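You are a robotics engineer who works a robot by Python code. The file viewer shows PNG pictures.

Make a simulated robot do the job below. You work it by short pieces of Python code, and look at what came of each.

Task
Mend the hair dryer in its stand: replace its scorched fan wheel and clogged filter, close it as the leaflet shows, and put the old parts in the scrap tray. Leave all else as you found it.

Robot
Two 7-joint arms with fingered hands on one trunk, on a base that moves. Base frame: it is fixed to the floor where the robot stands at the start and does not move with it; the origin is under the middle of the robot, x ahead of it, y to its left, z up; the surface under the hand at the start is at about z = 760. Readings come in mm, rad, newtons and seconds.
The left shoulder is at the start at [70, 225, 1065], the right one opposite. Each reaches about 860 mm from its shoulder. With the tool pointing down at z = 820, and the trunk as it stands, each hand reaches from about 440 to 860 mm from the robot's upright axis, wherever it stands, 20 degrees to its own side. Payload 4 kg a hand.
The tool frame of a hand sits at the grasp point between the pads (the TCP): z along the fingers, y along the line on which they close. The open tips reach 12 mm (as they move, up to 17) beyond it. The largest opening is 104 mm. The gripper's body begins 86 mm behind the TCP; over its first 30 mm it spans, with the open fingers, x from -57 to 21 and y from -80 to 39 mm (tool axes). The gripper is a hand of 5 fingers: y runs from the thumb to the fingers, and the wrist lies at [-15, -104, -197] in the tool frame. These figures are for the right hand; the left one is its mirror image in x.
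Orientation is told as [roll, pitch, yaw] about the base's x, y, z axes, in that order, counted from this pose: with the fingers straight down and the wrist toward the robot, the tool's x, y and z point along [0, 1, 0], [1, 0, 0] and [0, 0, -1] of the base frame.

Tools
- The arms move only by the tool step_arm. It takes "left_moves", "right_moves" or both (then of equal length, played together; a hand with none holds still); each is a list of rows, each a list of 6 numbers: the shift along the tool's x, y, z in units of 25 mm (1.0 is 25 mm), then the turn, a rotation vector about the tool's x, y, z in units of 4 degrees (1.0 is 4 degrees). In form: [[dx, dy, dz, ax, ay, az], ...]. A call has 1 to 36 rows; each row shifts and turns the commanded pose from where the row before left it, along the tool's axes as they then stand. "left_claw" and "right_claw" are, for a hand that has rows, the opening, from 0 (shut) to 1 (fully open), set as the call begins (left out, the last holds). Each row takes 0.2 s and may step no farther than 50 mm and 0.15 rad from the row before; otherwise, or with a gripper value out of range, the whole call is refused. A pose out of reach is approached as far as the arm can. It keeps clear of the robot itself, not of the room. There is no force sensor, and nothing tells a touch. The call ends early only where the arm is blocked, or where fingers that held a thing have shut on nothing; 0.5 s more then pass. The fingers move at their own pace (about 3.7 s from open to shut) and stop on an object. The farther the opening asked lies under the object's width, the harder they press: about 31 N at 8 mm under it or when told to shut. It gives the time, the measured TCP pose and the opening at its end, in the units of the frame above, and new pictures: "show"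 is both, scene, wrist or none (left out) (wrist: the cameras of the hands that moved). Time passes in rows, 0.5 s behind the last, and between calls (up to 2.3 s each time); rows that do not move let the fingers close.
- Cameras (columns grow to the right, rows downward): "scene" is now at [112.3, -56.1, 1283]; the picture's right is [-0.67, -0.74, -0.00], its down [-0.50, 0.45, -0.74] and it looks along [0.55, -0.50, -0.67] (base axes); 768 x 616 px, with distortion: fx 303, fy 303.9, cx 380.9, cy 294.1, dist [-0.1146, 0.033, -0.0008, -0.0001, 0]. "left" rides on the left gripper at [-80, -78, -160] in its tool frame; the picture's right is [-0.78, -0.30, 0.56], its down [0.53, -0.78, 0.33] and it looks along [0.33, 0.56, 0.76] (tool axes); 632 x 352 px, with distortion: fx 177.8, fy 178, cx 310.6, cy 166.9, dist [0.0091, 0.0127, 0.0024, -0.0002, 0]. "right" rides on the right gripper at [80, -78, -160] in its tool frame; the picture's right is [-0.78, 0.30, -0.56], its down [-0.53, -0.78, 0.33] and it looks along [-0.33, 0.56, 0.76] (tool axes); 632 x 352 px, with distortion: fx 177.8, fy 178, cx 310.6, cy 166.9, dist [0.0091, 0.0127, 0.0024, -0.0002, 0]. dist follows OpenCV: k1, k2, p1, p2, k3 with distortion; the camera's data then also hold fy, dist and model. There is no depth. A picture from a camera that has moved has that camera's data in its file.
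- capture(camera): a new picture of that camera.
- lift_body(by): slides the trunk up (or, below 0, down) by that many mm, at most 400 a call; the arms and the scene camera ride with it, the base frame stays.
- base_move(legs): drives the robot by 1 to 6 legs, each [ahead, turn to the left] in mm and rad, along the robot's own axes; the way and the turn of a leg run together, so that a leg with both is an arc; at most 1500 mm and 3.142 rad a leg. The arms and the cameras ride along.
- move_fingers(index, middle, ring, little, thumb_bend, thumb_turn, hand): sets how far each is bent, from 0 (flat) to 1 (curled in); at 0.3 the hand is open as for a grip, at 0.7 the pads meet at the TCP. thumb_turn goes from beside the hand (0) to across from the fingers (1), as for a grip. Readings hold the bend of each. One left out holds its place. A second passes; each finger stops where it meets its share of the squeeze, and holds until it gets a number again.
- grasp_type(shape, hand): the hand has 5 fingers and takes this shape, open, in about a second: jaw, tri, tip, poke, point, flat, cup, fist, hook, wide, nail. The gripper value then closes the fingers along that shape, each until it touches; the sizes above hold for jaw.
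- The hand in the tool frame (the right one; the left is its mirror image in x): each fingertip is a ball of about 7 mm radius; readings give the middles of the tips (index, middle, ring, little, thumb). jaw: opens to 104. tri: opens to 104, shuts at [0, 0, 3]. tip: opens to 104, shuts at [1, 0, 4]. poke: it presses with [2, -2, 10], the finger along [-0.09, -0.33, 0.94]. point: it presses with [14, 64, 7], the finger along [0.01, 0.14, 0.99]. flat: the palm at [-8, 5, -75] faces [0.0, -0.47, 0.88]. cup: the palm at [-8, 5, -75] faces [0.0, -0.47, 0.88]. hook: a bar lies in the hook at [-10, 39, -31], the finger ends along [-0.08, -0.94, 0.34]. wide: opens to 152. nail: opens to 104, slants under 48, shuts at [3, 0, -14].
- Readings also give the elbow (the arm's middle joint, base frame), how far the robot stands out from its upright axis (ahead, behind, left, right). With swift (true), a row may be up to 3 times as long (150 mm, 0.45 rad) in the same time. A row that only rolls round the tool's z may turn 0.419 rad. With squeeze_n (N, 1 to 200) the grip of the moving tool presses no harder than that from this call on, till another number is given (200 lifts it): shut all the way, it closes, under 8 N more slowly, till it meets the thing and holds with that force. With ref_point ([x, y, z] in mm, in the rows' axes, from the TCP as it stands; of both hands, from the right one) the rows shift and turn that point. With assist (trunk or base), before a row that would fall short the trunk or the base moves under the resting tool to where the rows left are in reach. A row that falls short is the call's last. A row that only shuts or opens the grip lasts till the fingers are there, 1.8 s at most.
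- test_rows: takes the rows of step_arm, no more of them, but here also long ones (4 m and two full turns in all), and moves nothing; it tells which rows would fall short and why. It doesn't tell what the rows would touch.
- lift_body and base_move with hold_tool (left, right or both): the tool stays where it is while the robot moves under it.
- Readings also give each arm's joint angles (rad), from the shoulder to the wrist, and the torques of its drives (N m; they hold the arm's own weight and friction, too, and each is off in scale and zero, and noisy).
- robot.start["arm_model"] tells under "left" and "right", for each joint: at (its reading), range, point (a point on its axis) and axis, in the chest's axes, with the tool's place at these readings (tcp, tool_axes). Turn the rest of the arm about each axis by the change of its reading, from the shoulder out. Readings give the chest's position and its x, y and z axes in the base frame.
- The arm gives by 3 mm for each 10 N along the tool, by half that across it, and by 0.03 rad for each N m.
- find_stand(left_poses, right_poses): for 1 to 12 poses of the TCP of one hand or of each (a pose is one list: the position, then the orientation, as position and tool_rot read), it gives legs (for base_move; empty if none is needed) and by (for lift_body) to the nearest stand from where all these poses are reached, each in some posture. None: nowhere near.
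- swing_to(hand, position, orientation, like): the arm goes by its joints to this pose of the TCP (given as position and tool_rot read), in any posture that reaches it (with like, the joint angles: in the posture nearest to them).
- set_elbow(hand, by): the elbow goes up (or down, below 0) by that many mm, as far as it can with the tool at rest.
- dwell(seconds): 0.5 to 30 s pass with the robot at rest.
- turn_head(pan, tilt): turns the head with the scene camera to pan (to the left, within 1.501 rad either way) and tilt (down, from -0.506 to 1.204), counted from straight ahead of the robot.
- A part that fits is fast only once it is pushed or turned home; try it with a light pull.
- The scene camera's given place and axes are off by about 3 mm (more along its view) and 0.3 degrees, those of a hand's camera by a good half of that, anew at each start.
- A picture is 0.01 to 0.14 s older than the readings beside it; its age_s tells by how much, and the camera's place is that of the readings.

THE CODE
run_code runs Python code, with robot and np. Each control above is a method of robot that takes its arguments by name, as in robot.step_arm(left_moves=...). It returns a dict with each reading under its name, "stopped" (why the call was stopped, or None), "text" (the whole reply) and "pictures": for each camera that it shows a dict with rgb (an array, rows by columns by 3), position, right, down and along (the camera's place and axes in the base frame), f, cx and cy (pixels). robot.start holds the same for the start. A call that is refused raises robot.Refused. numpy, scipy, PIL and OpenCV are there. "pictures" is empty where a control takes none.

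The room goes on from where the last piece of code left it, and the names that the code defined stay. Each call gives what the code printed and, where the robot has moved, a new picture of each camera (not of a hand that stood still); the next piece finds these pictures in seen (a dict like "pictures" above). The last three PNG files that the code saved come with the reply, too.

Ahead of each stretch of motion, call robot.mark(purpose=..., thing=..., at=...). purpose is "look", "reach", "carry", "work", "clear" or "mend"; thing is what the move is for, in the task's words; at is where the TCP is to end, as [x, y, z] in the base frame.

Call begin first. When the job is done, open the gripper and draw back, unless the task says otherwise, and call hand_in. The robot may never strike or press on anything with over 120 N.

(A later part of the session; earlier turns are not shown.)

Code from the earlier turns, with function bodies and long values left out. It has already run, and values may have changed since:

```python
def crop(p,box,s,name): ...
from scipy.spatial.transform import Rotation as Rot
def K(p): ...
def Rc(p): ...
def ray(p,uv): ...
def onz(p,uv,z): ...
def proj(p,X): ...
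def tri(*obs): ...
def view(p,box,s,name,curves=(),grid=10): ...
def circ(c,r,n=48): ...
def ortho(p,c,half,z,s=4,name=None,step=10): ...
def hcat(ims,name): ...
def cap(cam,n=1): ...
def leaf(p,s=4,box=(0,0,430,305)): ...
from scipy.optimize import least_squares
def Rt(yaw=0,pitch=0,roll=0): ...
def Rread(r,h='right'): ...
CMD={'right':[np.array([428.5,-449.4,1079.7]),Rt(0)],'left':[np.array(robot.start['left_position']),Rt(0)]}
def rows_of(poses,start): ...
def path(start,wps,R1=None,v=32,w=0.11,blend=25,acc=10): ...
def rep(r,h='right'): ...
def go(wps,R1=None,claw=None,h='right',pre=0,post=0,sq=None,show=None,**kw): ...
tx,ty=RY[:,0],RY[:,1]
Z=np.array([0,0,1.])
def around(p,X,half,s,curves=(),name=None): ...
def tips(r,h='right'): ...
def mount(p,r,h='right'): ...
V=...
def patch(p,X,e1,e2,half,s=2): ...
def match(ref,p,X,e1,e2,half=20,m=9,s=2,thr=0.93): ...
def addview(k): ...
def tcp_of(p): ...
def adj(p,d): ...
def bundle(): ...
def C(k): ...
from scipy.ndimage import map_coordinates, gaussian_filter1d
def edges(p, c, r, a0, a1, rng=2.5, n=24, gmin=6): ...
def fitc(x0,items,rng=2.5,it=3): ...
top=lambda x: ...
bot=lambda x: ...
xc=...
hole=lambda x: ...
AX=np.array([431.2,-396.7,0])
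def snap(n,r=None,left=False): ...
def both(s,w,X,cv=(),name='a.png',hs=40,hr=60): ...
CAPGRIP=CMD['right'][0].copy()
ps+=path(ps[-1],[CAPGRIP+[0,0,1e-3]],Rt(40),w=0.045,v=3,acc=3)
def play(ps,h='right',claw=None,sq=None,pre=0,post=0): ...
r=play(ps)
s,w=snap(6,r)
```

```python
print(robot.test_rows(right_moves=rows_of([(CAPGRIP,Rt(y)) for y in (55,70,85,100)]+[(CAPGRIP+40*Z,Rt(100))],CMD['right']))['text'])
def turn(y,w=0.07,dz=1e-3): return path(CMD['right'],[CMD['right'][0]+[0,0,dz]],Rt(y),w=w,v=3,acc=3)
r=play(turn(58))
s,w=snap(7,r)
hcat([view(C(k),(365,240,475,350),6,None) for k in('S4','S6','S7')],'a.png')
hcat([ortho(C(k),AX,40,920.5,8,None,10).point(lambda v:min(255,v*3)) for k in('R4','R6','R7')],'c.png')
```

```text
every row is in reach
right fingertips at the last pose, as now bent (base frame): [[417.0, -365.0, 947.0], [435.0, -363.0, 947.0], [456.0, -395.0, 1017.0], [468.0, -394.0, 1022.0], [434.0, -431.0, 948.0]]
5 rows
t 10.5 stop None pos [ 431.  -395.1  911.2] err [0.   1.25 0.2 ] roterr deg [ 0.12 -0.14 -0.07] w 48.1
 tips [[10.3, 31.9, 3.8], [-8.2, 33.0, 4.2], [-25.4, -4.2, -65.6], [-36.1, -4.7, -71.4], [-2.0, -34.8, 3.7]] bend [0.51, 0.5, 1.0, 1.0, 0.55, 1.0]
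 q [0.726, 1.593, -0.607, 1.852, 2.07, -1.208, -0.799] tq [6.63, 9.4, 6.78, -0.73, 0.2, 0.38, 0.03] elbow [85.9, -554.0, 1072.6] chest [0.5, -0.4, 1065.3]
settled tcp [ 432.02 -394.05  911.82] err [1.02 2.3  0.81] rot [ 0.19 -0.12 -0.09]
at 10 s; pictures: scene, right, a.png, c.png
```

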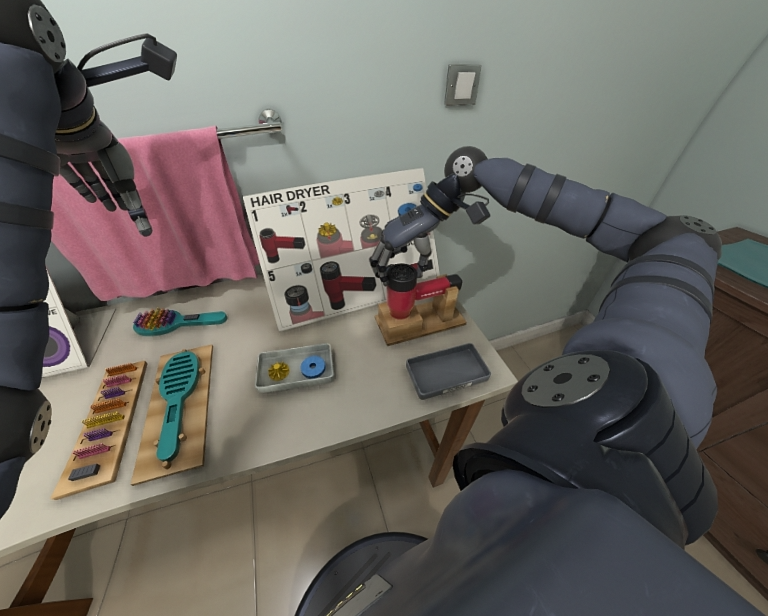

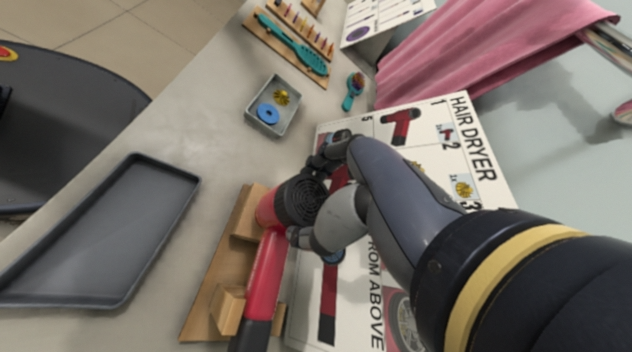

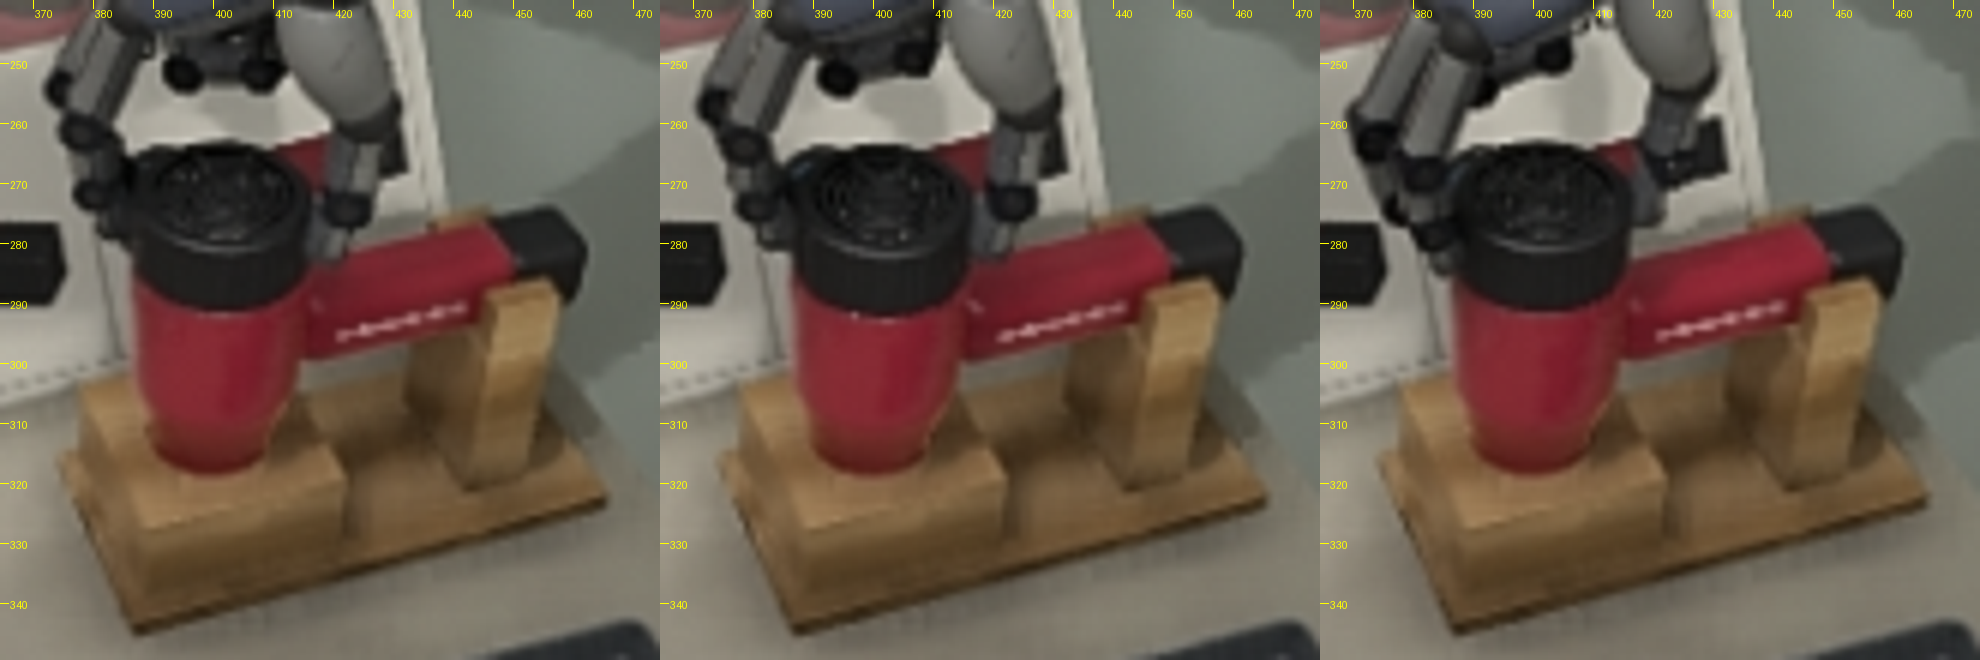

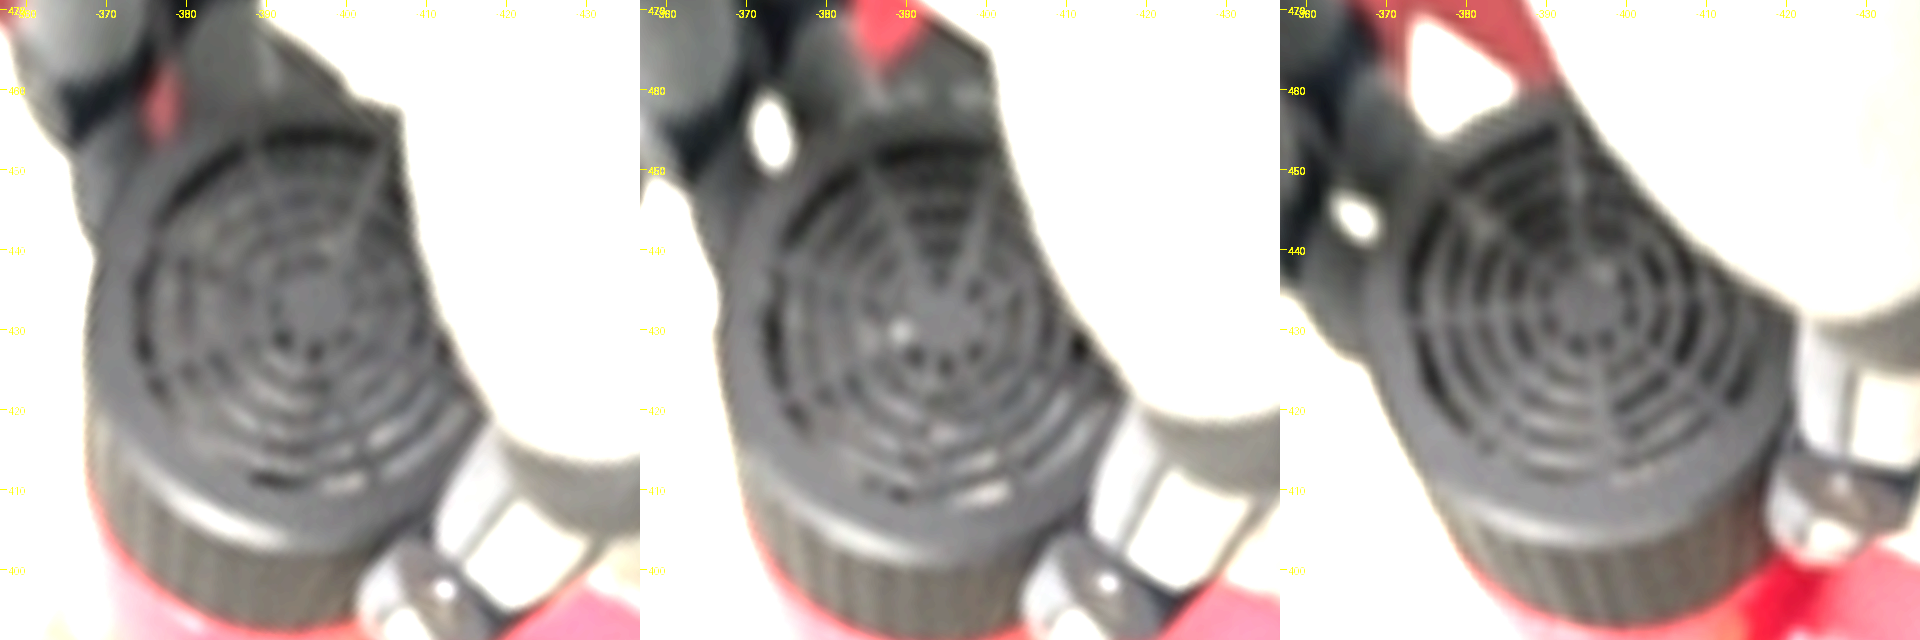

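```python
robot.mark(purpose='work',thing='end cap of the hair dryer',at=[431,-395,918])
r=go([CAPGRIP+[0.2,1,7]],v=2.5,acc=2.5)
s,w=snap(8,r)
hcat([view(C(k),(365,240,475,350),7,None) for k in('S7','S8')],'a.png')
hcat([view(C(k),(240,150,340,260),7,None) for k in('R7','R8')],'b.png')
```

```text
3 rows
t 11.6 stop None pos [ 431.9 -396.2  916.9] err [ 0.7  -0.85 -1.1 ] roterr deg [ 0.08  0.02 -0.07] w 49.2
 tips [[8.9, 32.3, 3.5], [-8.9, 32.3, 3.4], [-25.4, -4.2, -65.6], [-36.1, -4.7, -71.4], [-0.8, -34.8, 2.7]] bend [0.51, 0.5, 1.0, 1.0, 0.52, 1.0]
 q [0.737, 1.583, -0.593, 1.847, 2.065, -1.23, -0.787] tq [9.16, 9.5, 8.64, 0.31, 0.99, 0.82, 0.16] elbow [89.6, -556.8, 1070.4] chest [0.9, -1.1, 1065.3]
settled tcp [ 432.44 -395.49  916.83] err [ 1.24 -0.14 -1.17] rot [ 0.21  0.13 -0.14]
at 12 s; pictures: scene, right, a.png, b.png
```

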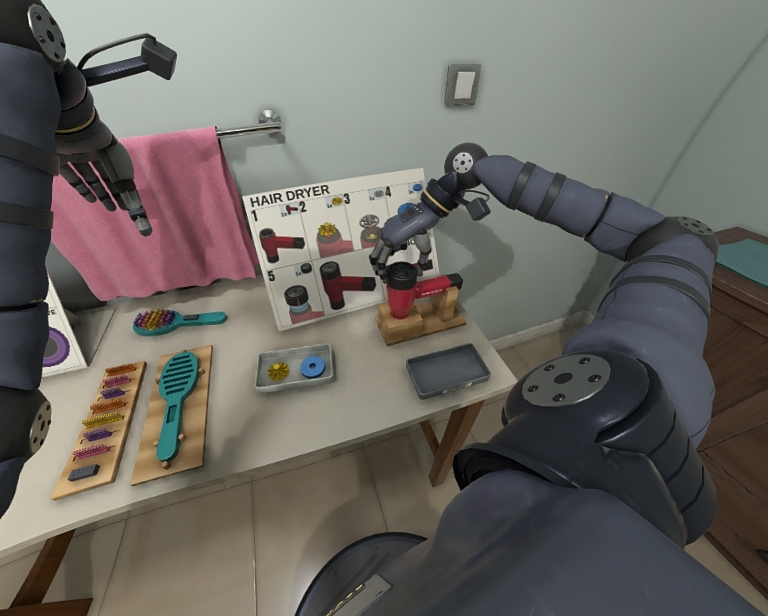

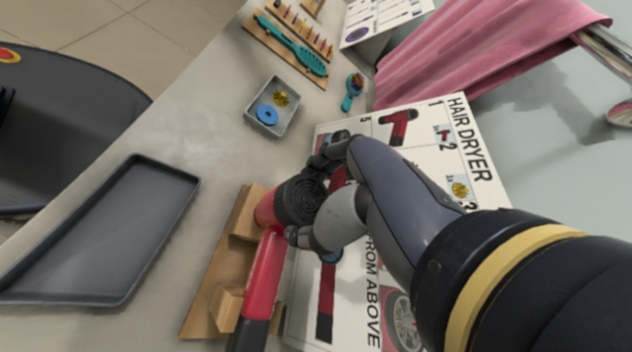

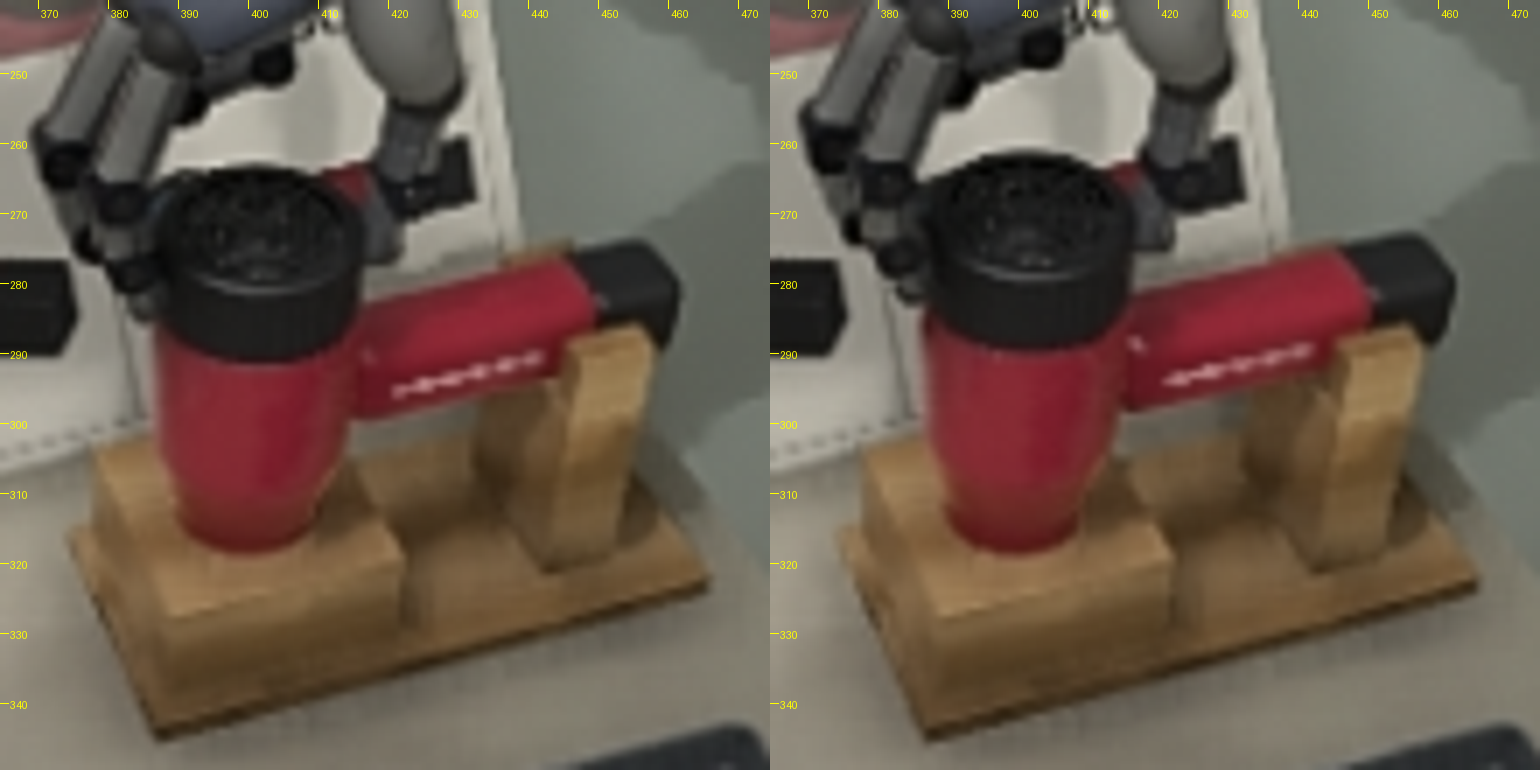

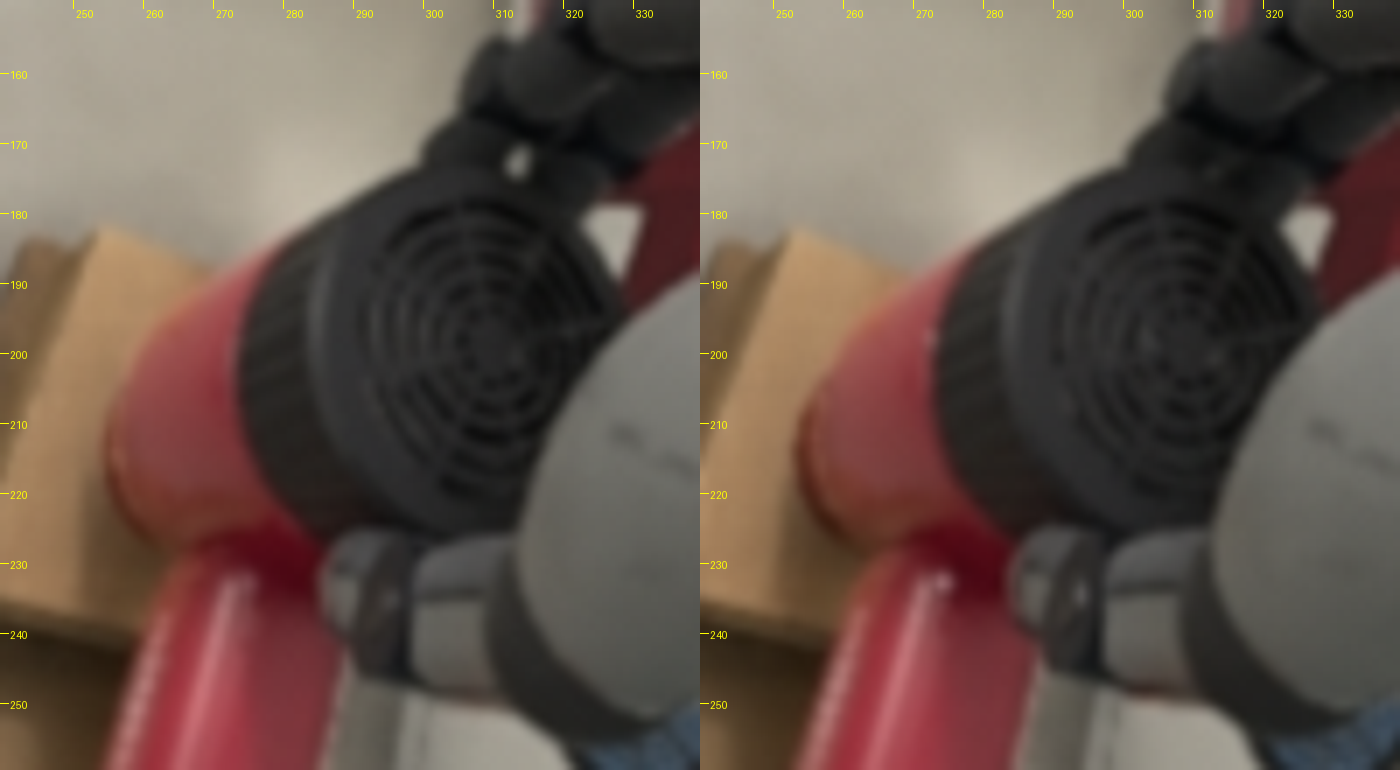

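```python
print(robot.test_rows(right_moves=rows_of([(CAPGRIP,Rt(y)) for y in (70,85,100,115,130,145)],CMD['right']))['text'])
robot.mark(purpose='work',thing='end cap of the hair dryer',at=[431,-395,914])
ps=path(CMD['right'],[CAPGRIP+[0.4,1.2,3]],Rt(62),v=2.5,acc=2.5);ps+=path(ps[-1],[CAPGRIP+[0.4,1.5,3]],Rt(80),w=0.075,v=3,acc=3)
r=play(ps)
s,w=snap(9,r)
hcat([view(C(k),(365,240,475,350),6,None) for k in('S7','S8','S9')],'a.png')
hcat([view(C(k),(240,150,340,260),6,None) for k in('R7','R8','R9')],'b.png')
```

```text
every row is in reach
right fingertips at the last pose, as now bent (base frame): [[399.0, -385.0, 907.0], [410.0, -370.0, 907.0], [448.0, -378.0, 977.0], [456.0, -369.0, 982.0], [460.0, -415.0, 908.0]]
7 rows
t 13.4 stop None pos [ 431.3 -395.1  912.6] err [-0.1  -0.25 -1.4 ] roterr deg [-0.21  0.15  0.21] w 48.4
 tips [[8.9, 32.3, 3.5], [-8.9, 32.3, 3.4], [-25.4, -4.2, -65.6], [-36.1, -4.7, -71.4], [1.0, -35.5, 2.8]] bend [0.51, 0.51, 1.0, 1.0, 0.53, 1.0]
 q [0.81, 1.389, -0.559, 1.698, 2.059, -1.56, -1.089] tq [10.78, 8.3, 7.65, 1.03, 1.33, 0.79, 0.04] elbow [129.7, -547.9, 1029.9] chest [0.2, -0.7, 1065.5]
settled tcp [ 432.12 -393.9   912.88] err [ 0.72  0.95 -1.12] rot [-0.14  0.16  0.18]
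at 13 s; pictures: scene, right, a.png, b.png
```

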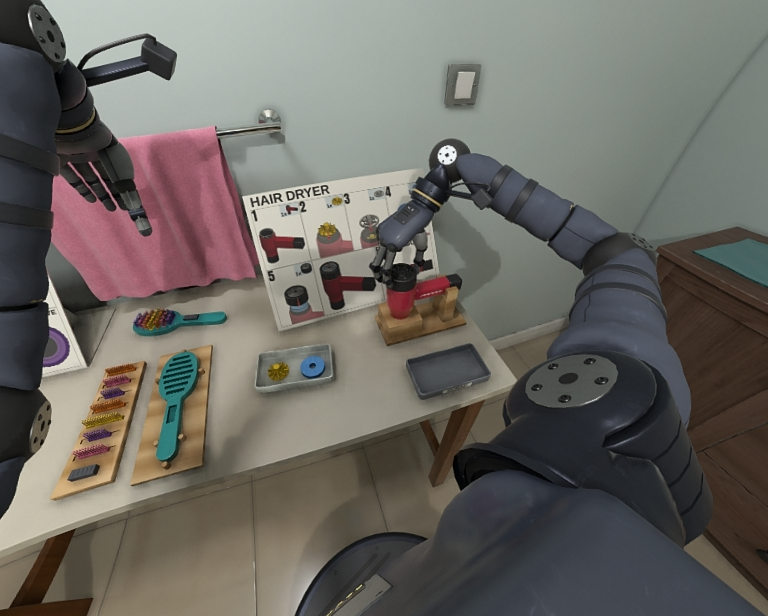

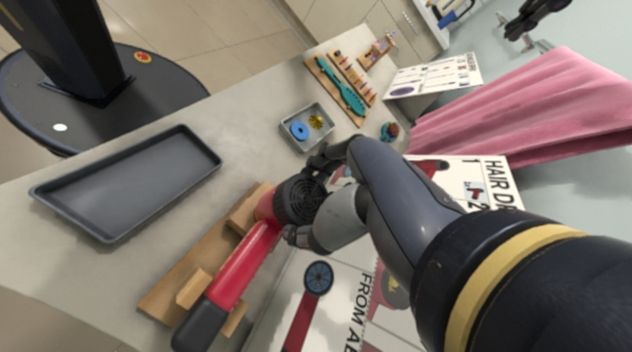

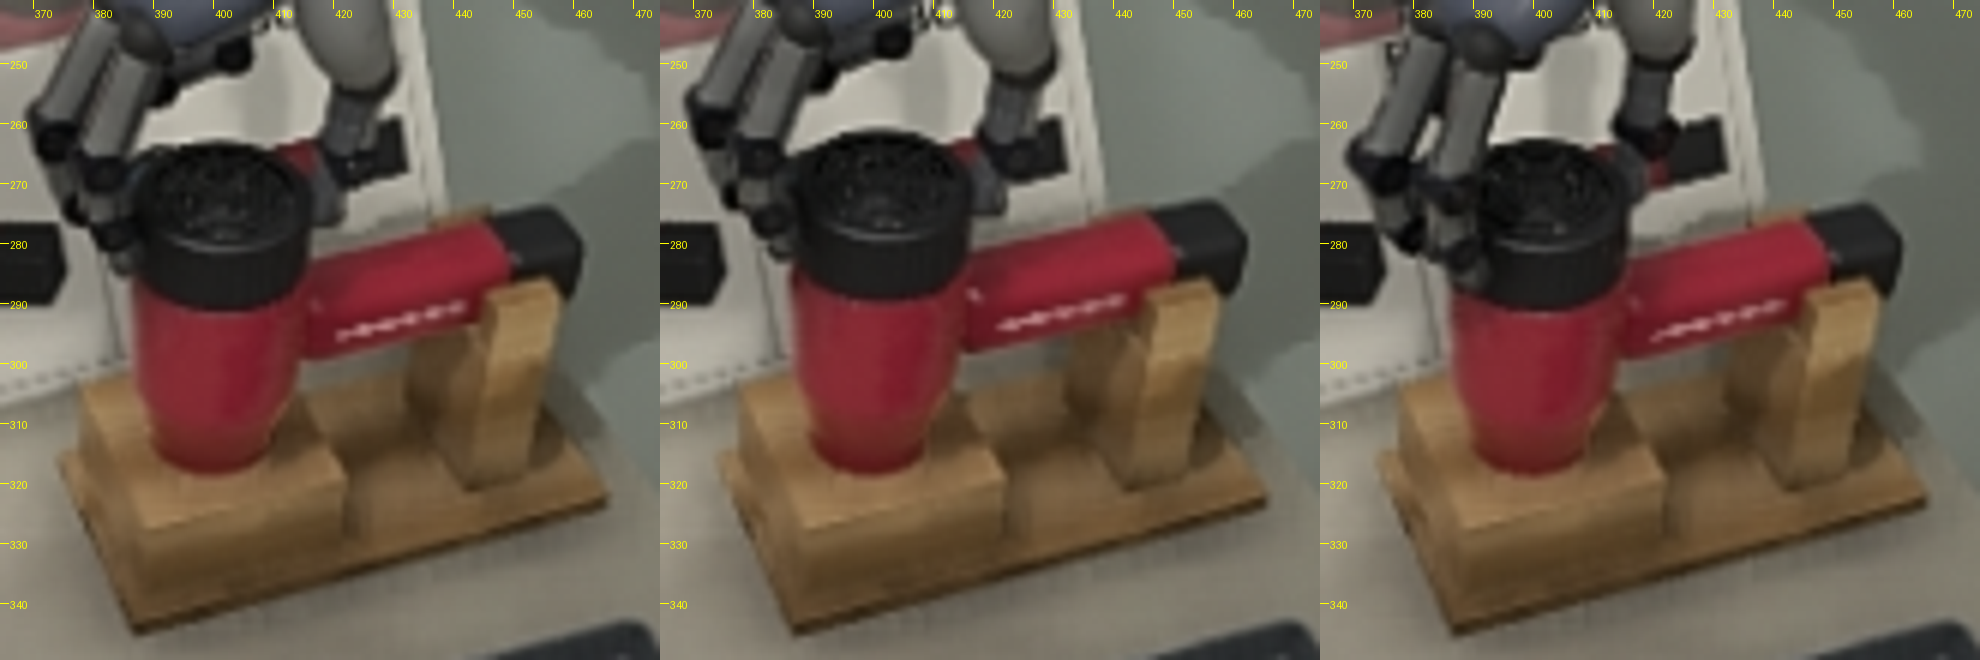

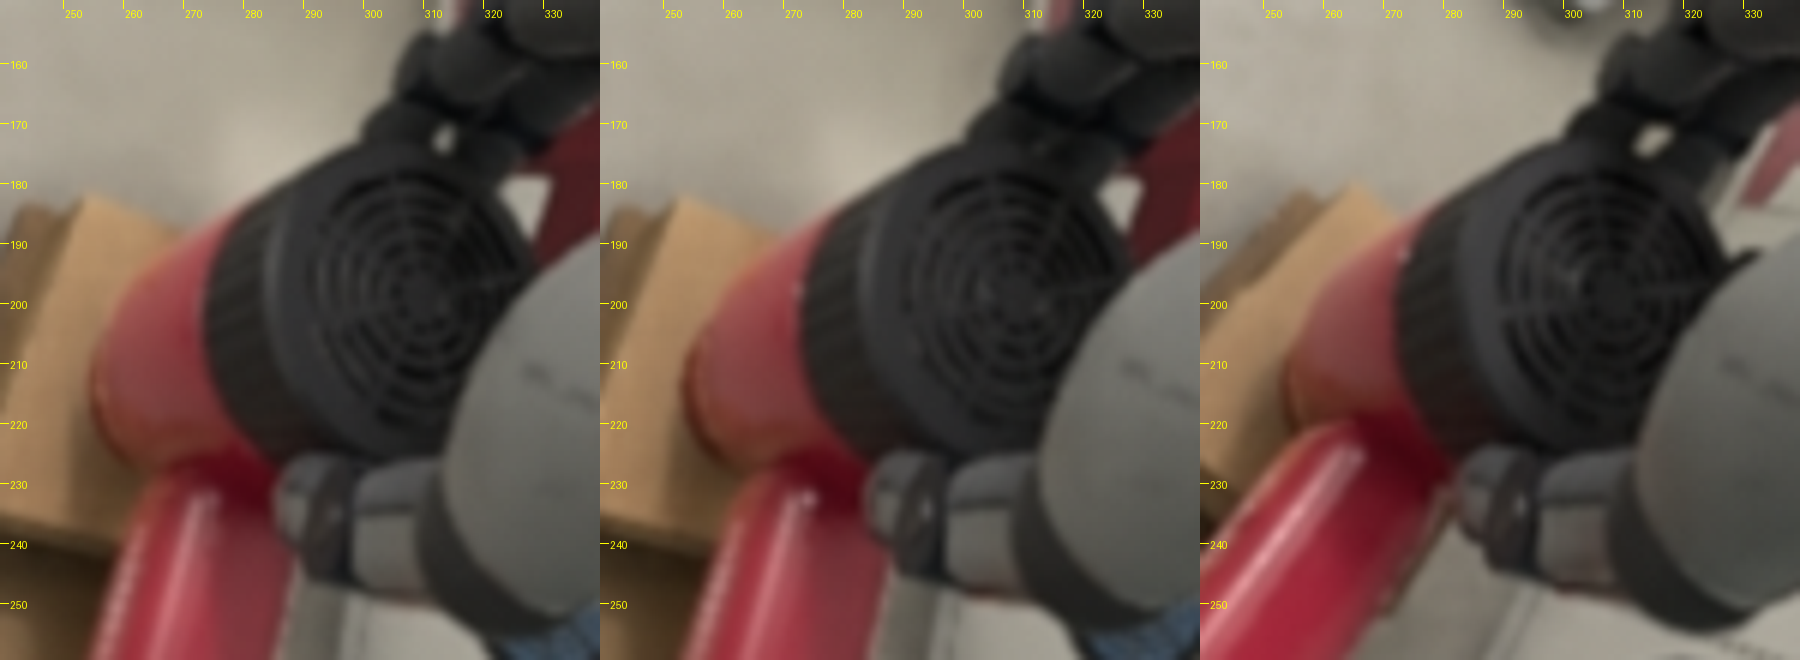

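```python
r=play(turn(98))
s,w=snap(10,r)
def shift(a,b,box):
    x0,y0,x1,y1=box;A=V[a][1]['rgb'].astype(np.float32);Bm=V[b][1]['rgb'].astype(np.float32)
    X,Y=np.meshgrid(np.arange(x0,x1),np.arange(y0,y1))
    f=lambda d:np.concatenate([(map_coordinates(Bm[y0-8:y1+8,x0-8:x1+8,c],[Y-y0+8+d[1],X-x0+8+d[0]],order=3,output=float)*d[2]-A[y0:y1,x0:x1,c]).ravel() for c in range(3)])
    return least_squares(f,[0.01,0.01,1]).x[:2]
for k in ('S5','S6','S7','S8','S9','S10'): print(k,'handle',shift('S4',k,(418,293,430,302)),'cap edge',shift('S4',k,(396,286,412,296)),'stand',shift('S4',k,(380,330,400,348)))
hcat([view(C(k),(365,240,475,350),6,None) for k in('S7','S9','S10')],'a.png')
hcat([view(C(k),(240,150,340,260),6,None) for k in('R7','R9','R10')],'b.png')
```

```text
5 rows
t 14.7 stop None pos [ 431.8 -395.2  912.5] err [ 0.4  -0.35 -1.5 ] roterr deg [0.23 0.03 0.03] w 48.8
 tips [[8.9, 32.3, 3.5], [-8.9, 32.3, 3.4], [-25.4, -4.2, -65.6], [-36.1, -4.7, -71.4], [1.0, -35.5, 2.8]] bend [0.51, 0.51, 1.0, 1.0, 0.53, 1.0]
 q [0.901, 1.246, -0.569, 1.585, 2.033, -1.817, -1.307] tq [11.97, 7.1, 6.84, 1.61, 1.6, 0.61, -0.04] elbow [170.5, -532.8, 1006.0] chest [0.1, -0.7, 1065.5]
settled tcp [ 433.51 -393.93  912.38] err [ 2.11  0.93 -1.62] rot [0.17 0.23 0.13]
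S5 handle [ 1.33 -1.76] cap edge [ 0.79 -1.89] stand [-0.03  0.03]
S6 handle [0.62 0.05] cap edge [0.53 0.77] stand [0.   0.03]
S7 handle [-0.23 -0.03] cap edge [-0.18  0.05] stand [ 0.05 -0.02]
S8 handle [ 0.67 -1.61] cap edge [-0.38 -1.63] stand [-0.04  0.03]
S9 handle [-1.23 -0.04] cap edge [-0.54  0.01] stand [-0.06  0.07]
S10 handle [-1.23 -0.05] cap edge [-0.36 -0.07] stand [0.01 0.06]
at 15 s; pictures: scene, right, a.png, b.png
```

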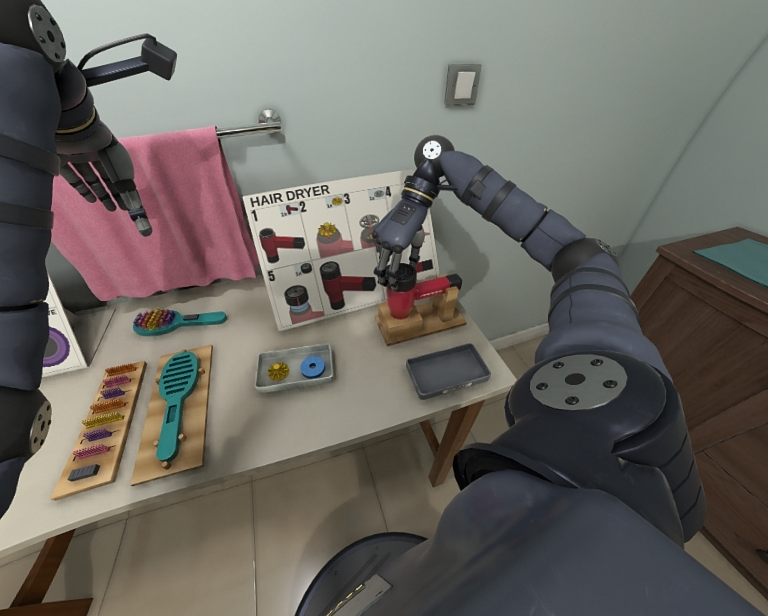

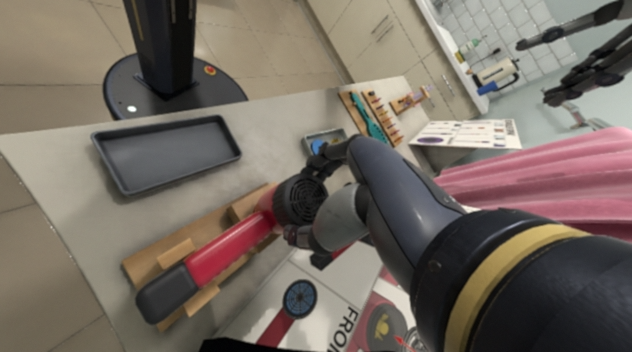

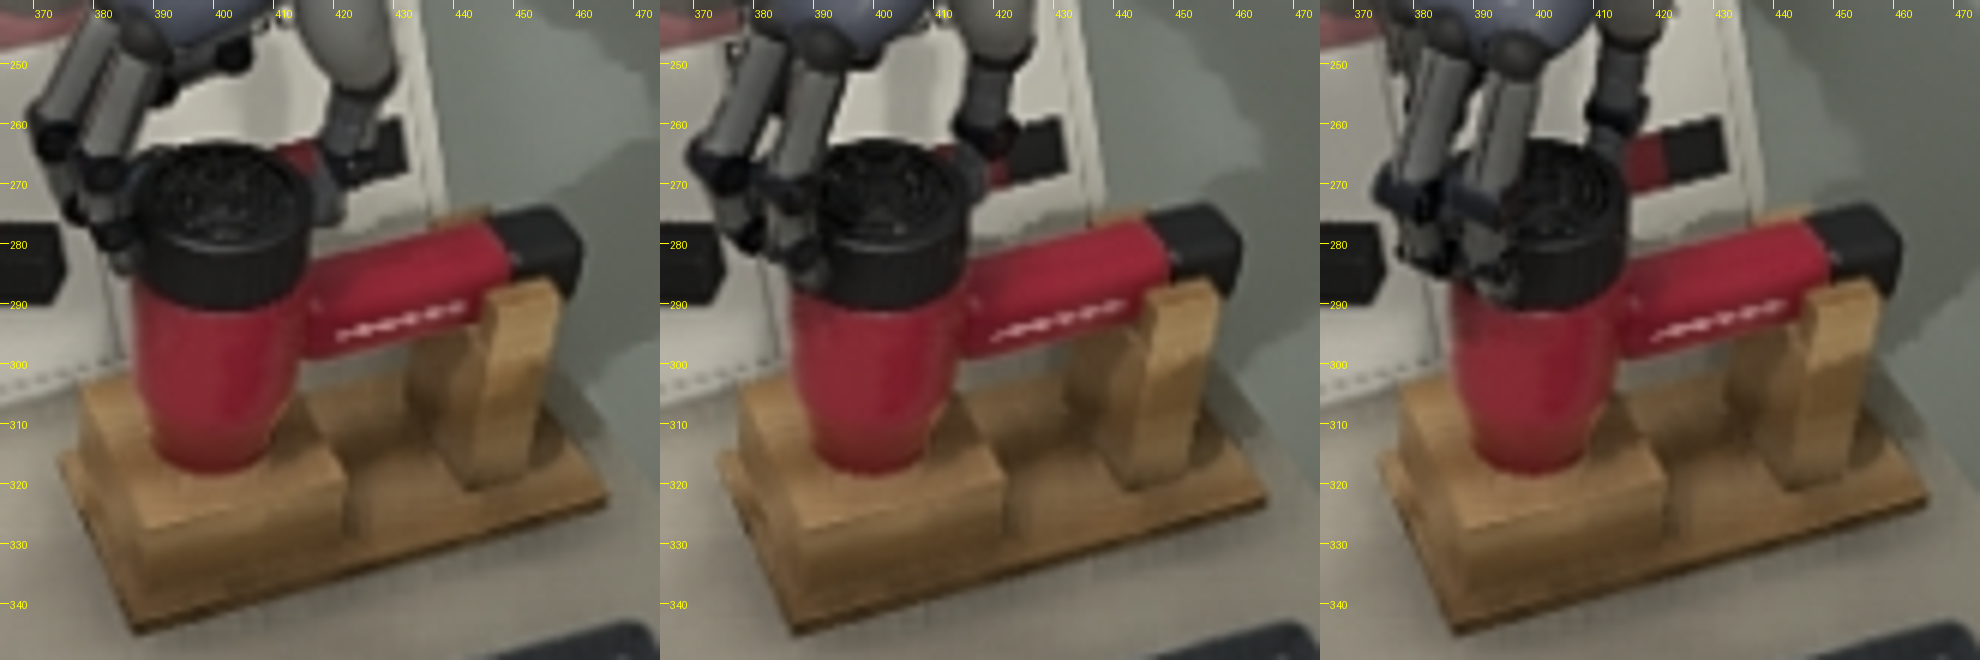

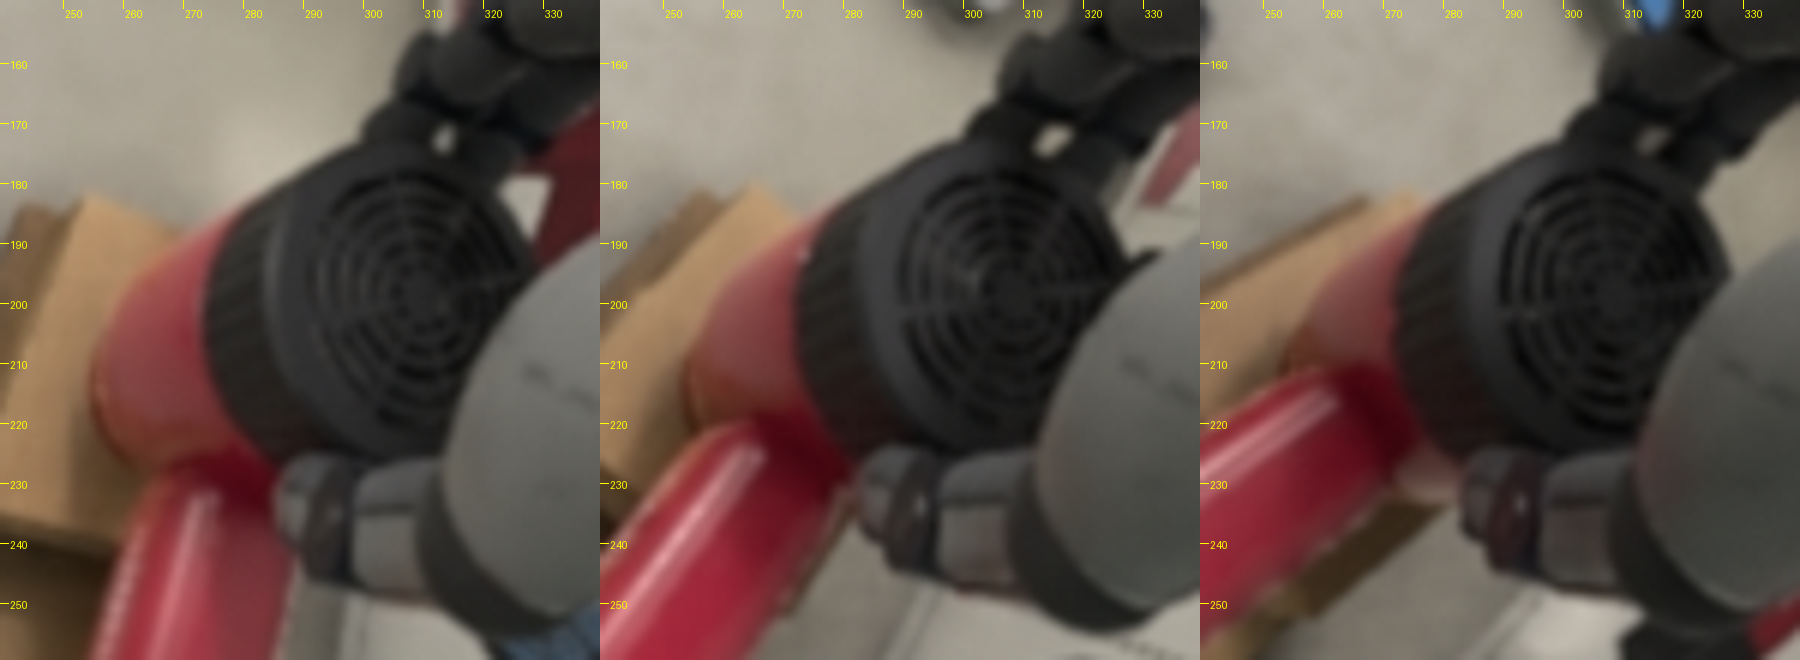

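```python
ps=path(CMD['right'],[CAPGRIP+[0.6,1.5,3]],Rt(129),w=0.075,v=3,acc=3)
print(robot.test_rows(right_moves=rows_of(ps+[(CAPGRIP+45*Z,Rt(129))],CMD['right']))['text'])
r=play(ps)
s,w=snap(11,r)
for k in ('S10','S11'): print(k,'handle',shift('S4',k,(418,293,430,302)),'cap edge',shift('S4',k,(396,286,412,296)),'stand',shift('S4',k,(380,330,400,348)))
hcat([view(C(k),(365,240,475,350),6,None) for k in('S7','S10','S11')],'a.png')
hcat([view(C(k),(240,150,340,260),6,None) for k in('R7','R10','R11')],'b.png')
```

```text
every row is in reach
right fingertips at the last pose, as now bent (base frame): [[403.0, -377.0, 952.0], [417.0, -365.0, 952.0], [453.0, -383.0, 1022.0], [462.0, -376.0, 1027.0], [452.0, -424.0, 953.0]]
8 rows
t 16.6 stop None pos [ 431.3 -395.6  912.4] err [-0.3  -0.75 -1.6 ] roterr deg [-0.14 -0.19 -0.26] w 48.8
 tips [[8.9, 32.3, 3.5], [-8.1, 32.0, 3.8], [-25.4, -4.2, -65.6], [-36.1, -4.7, -71.4], [-0.4, -35.1, 2.1]] bend [0.5, 0.51, 1.0, 1.0, 0.53, 1.0]
 q [1.349, 1.182, -1.127, 1.468, 2.107, -2.004, -1.777] tq [12.28, 2.65, 6.51, 0.59, 1.09, -0.04, 0.01] elbow [209.8, -523.4, 1042.2] chest [0.3, -0.6, 1065.9]
settled tcp [ 431.12 -392.91  911.77] err [-0.48  1.95 -2.23] rot [-0.18 -0.08 -0.25]
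S10 handle [-1.23 -0.05] cap edge [-0.36 -0.07] stand [0.01 0.06]
S11 handle [-1.    0.03] cap edge [-0.5   0.47] stand [-0.06  0.19]
at 17 s; pictures: scene, right, a.png, b.png
```

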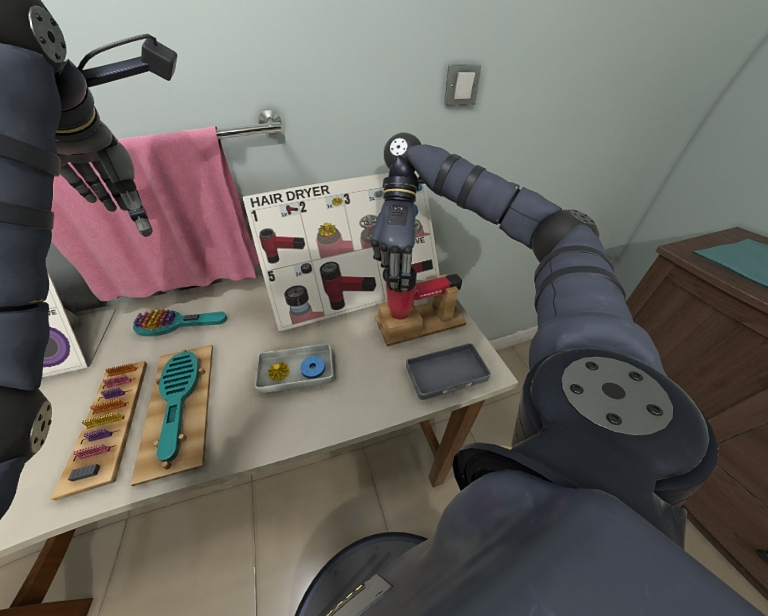

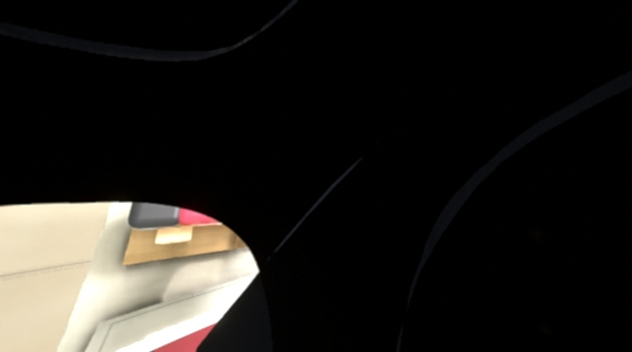

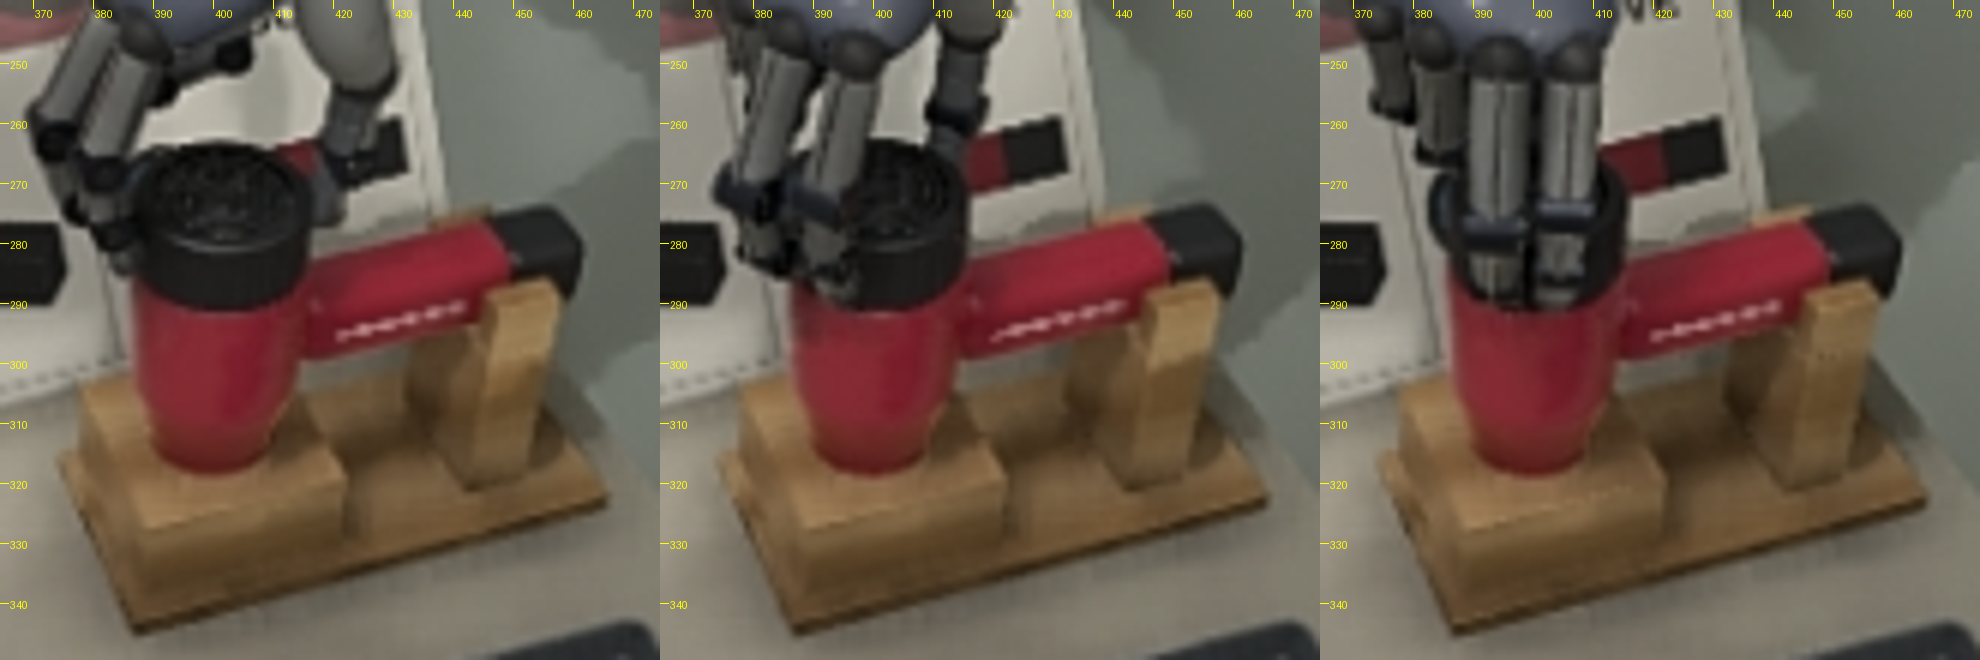

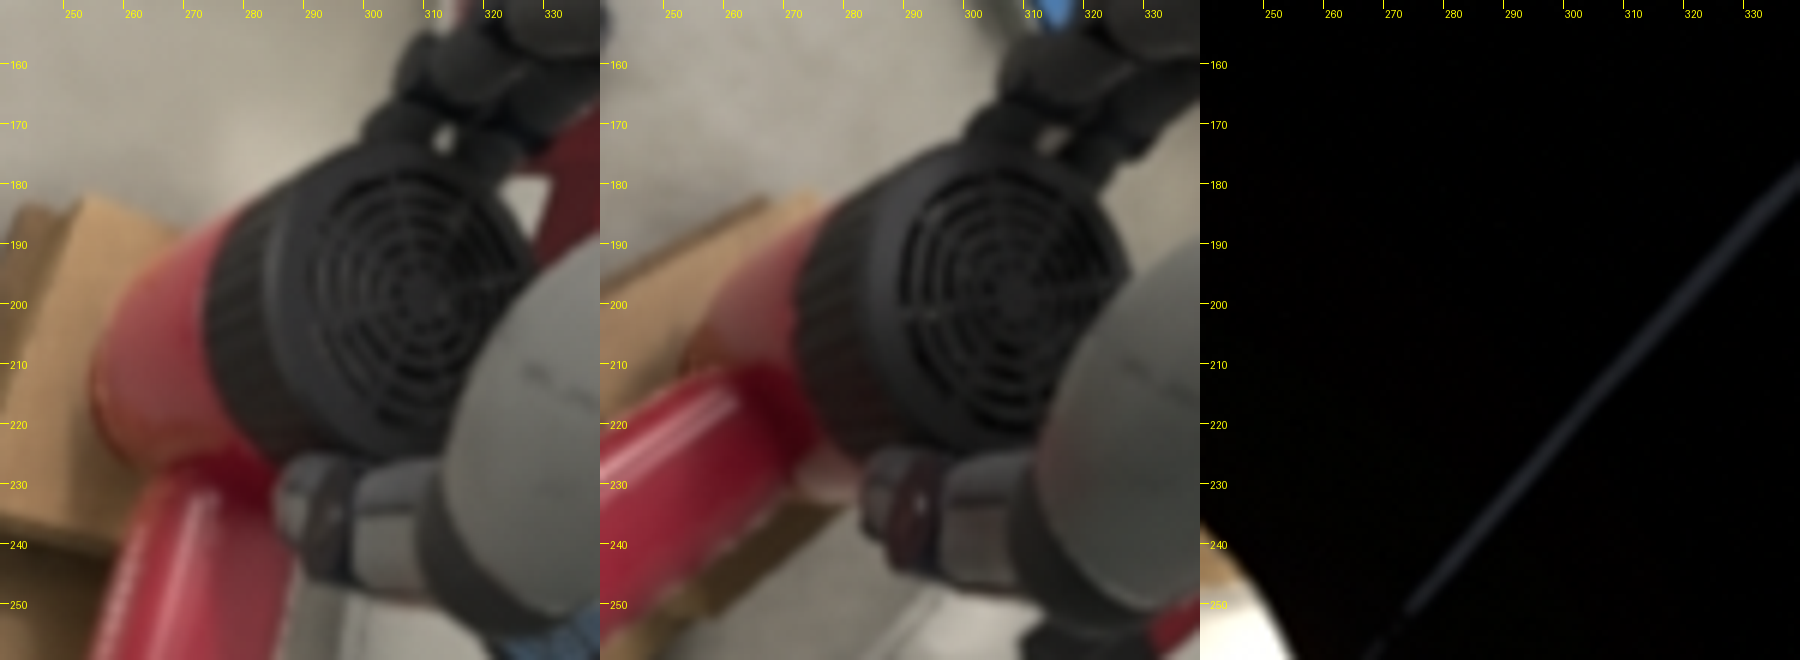

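```python
def onplane(p,uv,o,n):
    d=ray(p,uv);return p['position']+d*((o-p['position'])@n)/(d@n)
o,R=tcp_of(V['R3'][1])
for uv in [(393,251),(406.5,252.7)]: print('curled knuckle',R.T@(onplane(C('S3'),uv,o-20*R[:,0],R[:,0])-o))
az=np.radians(-130);tl_=np.radians(6)
aL=np.array([np.cos(az)*np.cos(tl_),np.sin(az)*np.cos(tl_),-np.sin(tl_)]);yL=np.cross(Z,aL);yL/=np.linalg.norm(yL);RL=np.c_[np.cross(yL,aL),yL,aL];print(RL)
AX=np.array([431.6,-396.2,0]);GL=AX+868*Z-3*aL
psL=path(CMD['left'],[GL-140*aL+15*Z,GL-65*aL],RL,blend=50)
print(len(psL),robot.test_rows(left_moves=rows_of(psL+[(GL,RL)],CMD['left']))['text'])
U_=np.array([.926,-.377,0]);V_=np.array([.377,.926,0])
for yaw in (50,60,68):
  for u,v in((400,-125),(405,-60)):
    q=u*U_+v*V_
    print(yaw,q,robot.test_rows(right_moves=rows_of([(CAPGRIP,Rt(80)),(CAPGRIP,Rt(30)),(CAPGRIP+45*Z,Rt(30)),((CAPGRIP+q+930*Z)/2+20*Z,Rt((30+yaw)/2)),(q+840*Z,Rt(yaw)),(q+772*Z,Rt(yaw))],CMD['right']))['text'].split('\n')[0])
for uv in [(300,455),(400,423),(515,384)]: e=onz(C('S1'),uv,760);print('table edge',e@U_,e@V_)
view(C('S1'),(230,330,530,480),5,'a.png',[circ(400*U_-125*V_+760*Z,29.5),circ(405*U_-60*V_+760*Z,25)])
```

```text
curled knuckle [-20.    22.73 -39.21]
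curled knuckle [-20.    -4.19 -40.87]
[[ 0.07  0.77 -0.64]
 [ 0.08 -0.64 -0.76]
 [-0.99  0.   -0.1 ]]
17 left hand would fall short: row 18 (row 18: the arm would meet the robot's body; short by 27.0 mm and 0.0 rad; another posture of the arm reaches the last pose; with assist the robot looks for a place from which the rows are in reach)
left fingertips at the last pose, as now bent (base frame): [[474.0, -434.0, 874.0], [476.0, -434.0, 857.0], [480.0, -430.0, 840.0], [491.0, -413.0, 827.0], [386.0, -358.0, 868.0]]
50 [ 323.28 -266.55    0.  ] every row is in reach
50 [ 352.41 -208.25    0.  ] every row is in reach
60 [ 323.28 -266.55    0.  ] every row is in reach
60 [ 352.41 -208.25    0.  ] every row is in reach
68 [ 323.28 -266.55    0.  ] every row is in reach
68 [ 352.41 -208.25    0.  ] every row is in reach
table edge 340.2528334895391 57.40595383249138
table edge 336.7477393340158 -120.55547270607268
table edge 327.73279210600657 -363.8377274577093
at 17 s; pictures: scene, a.png
```

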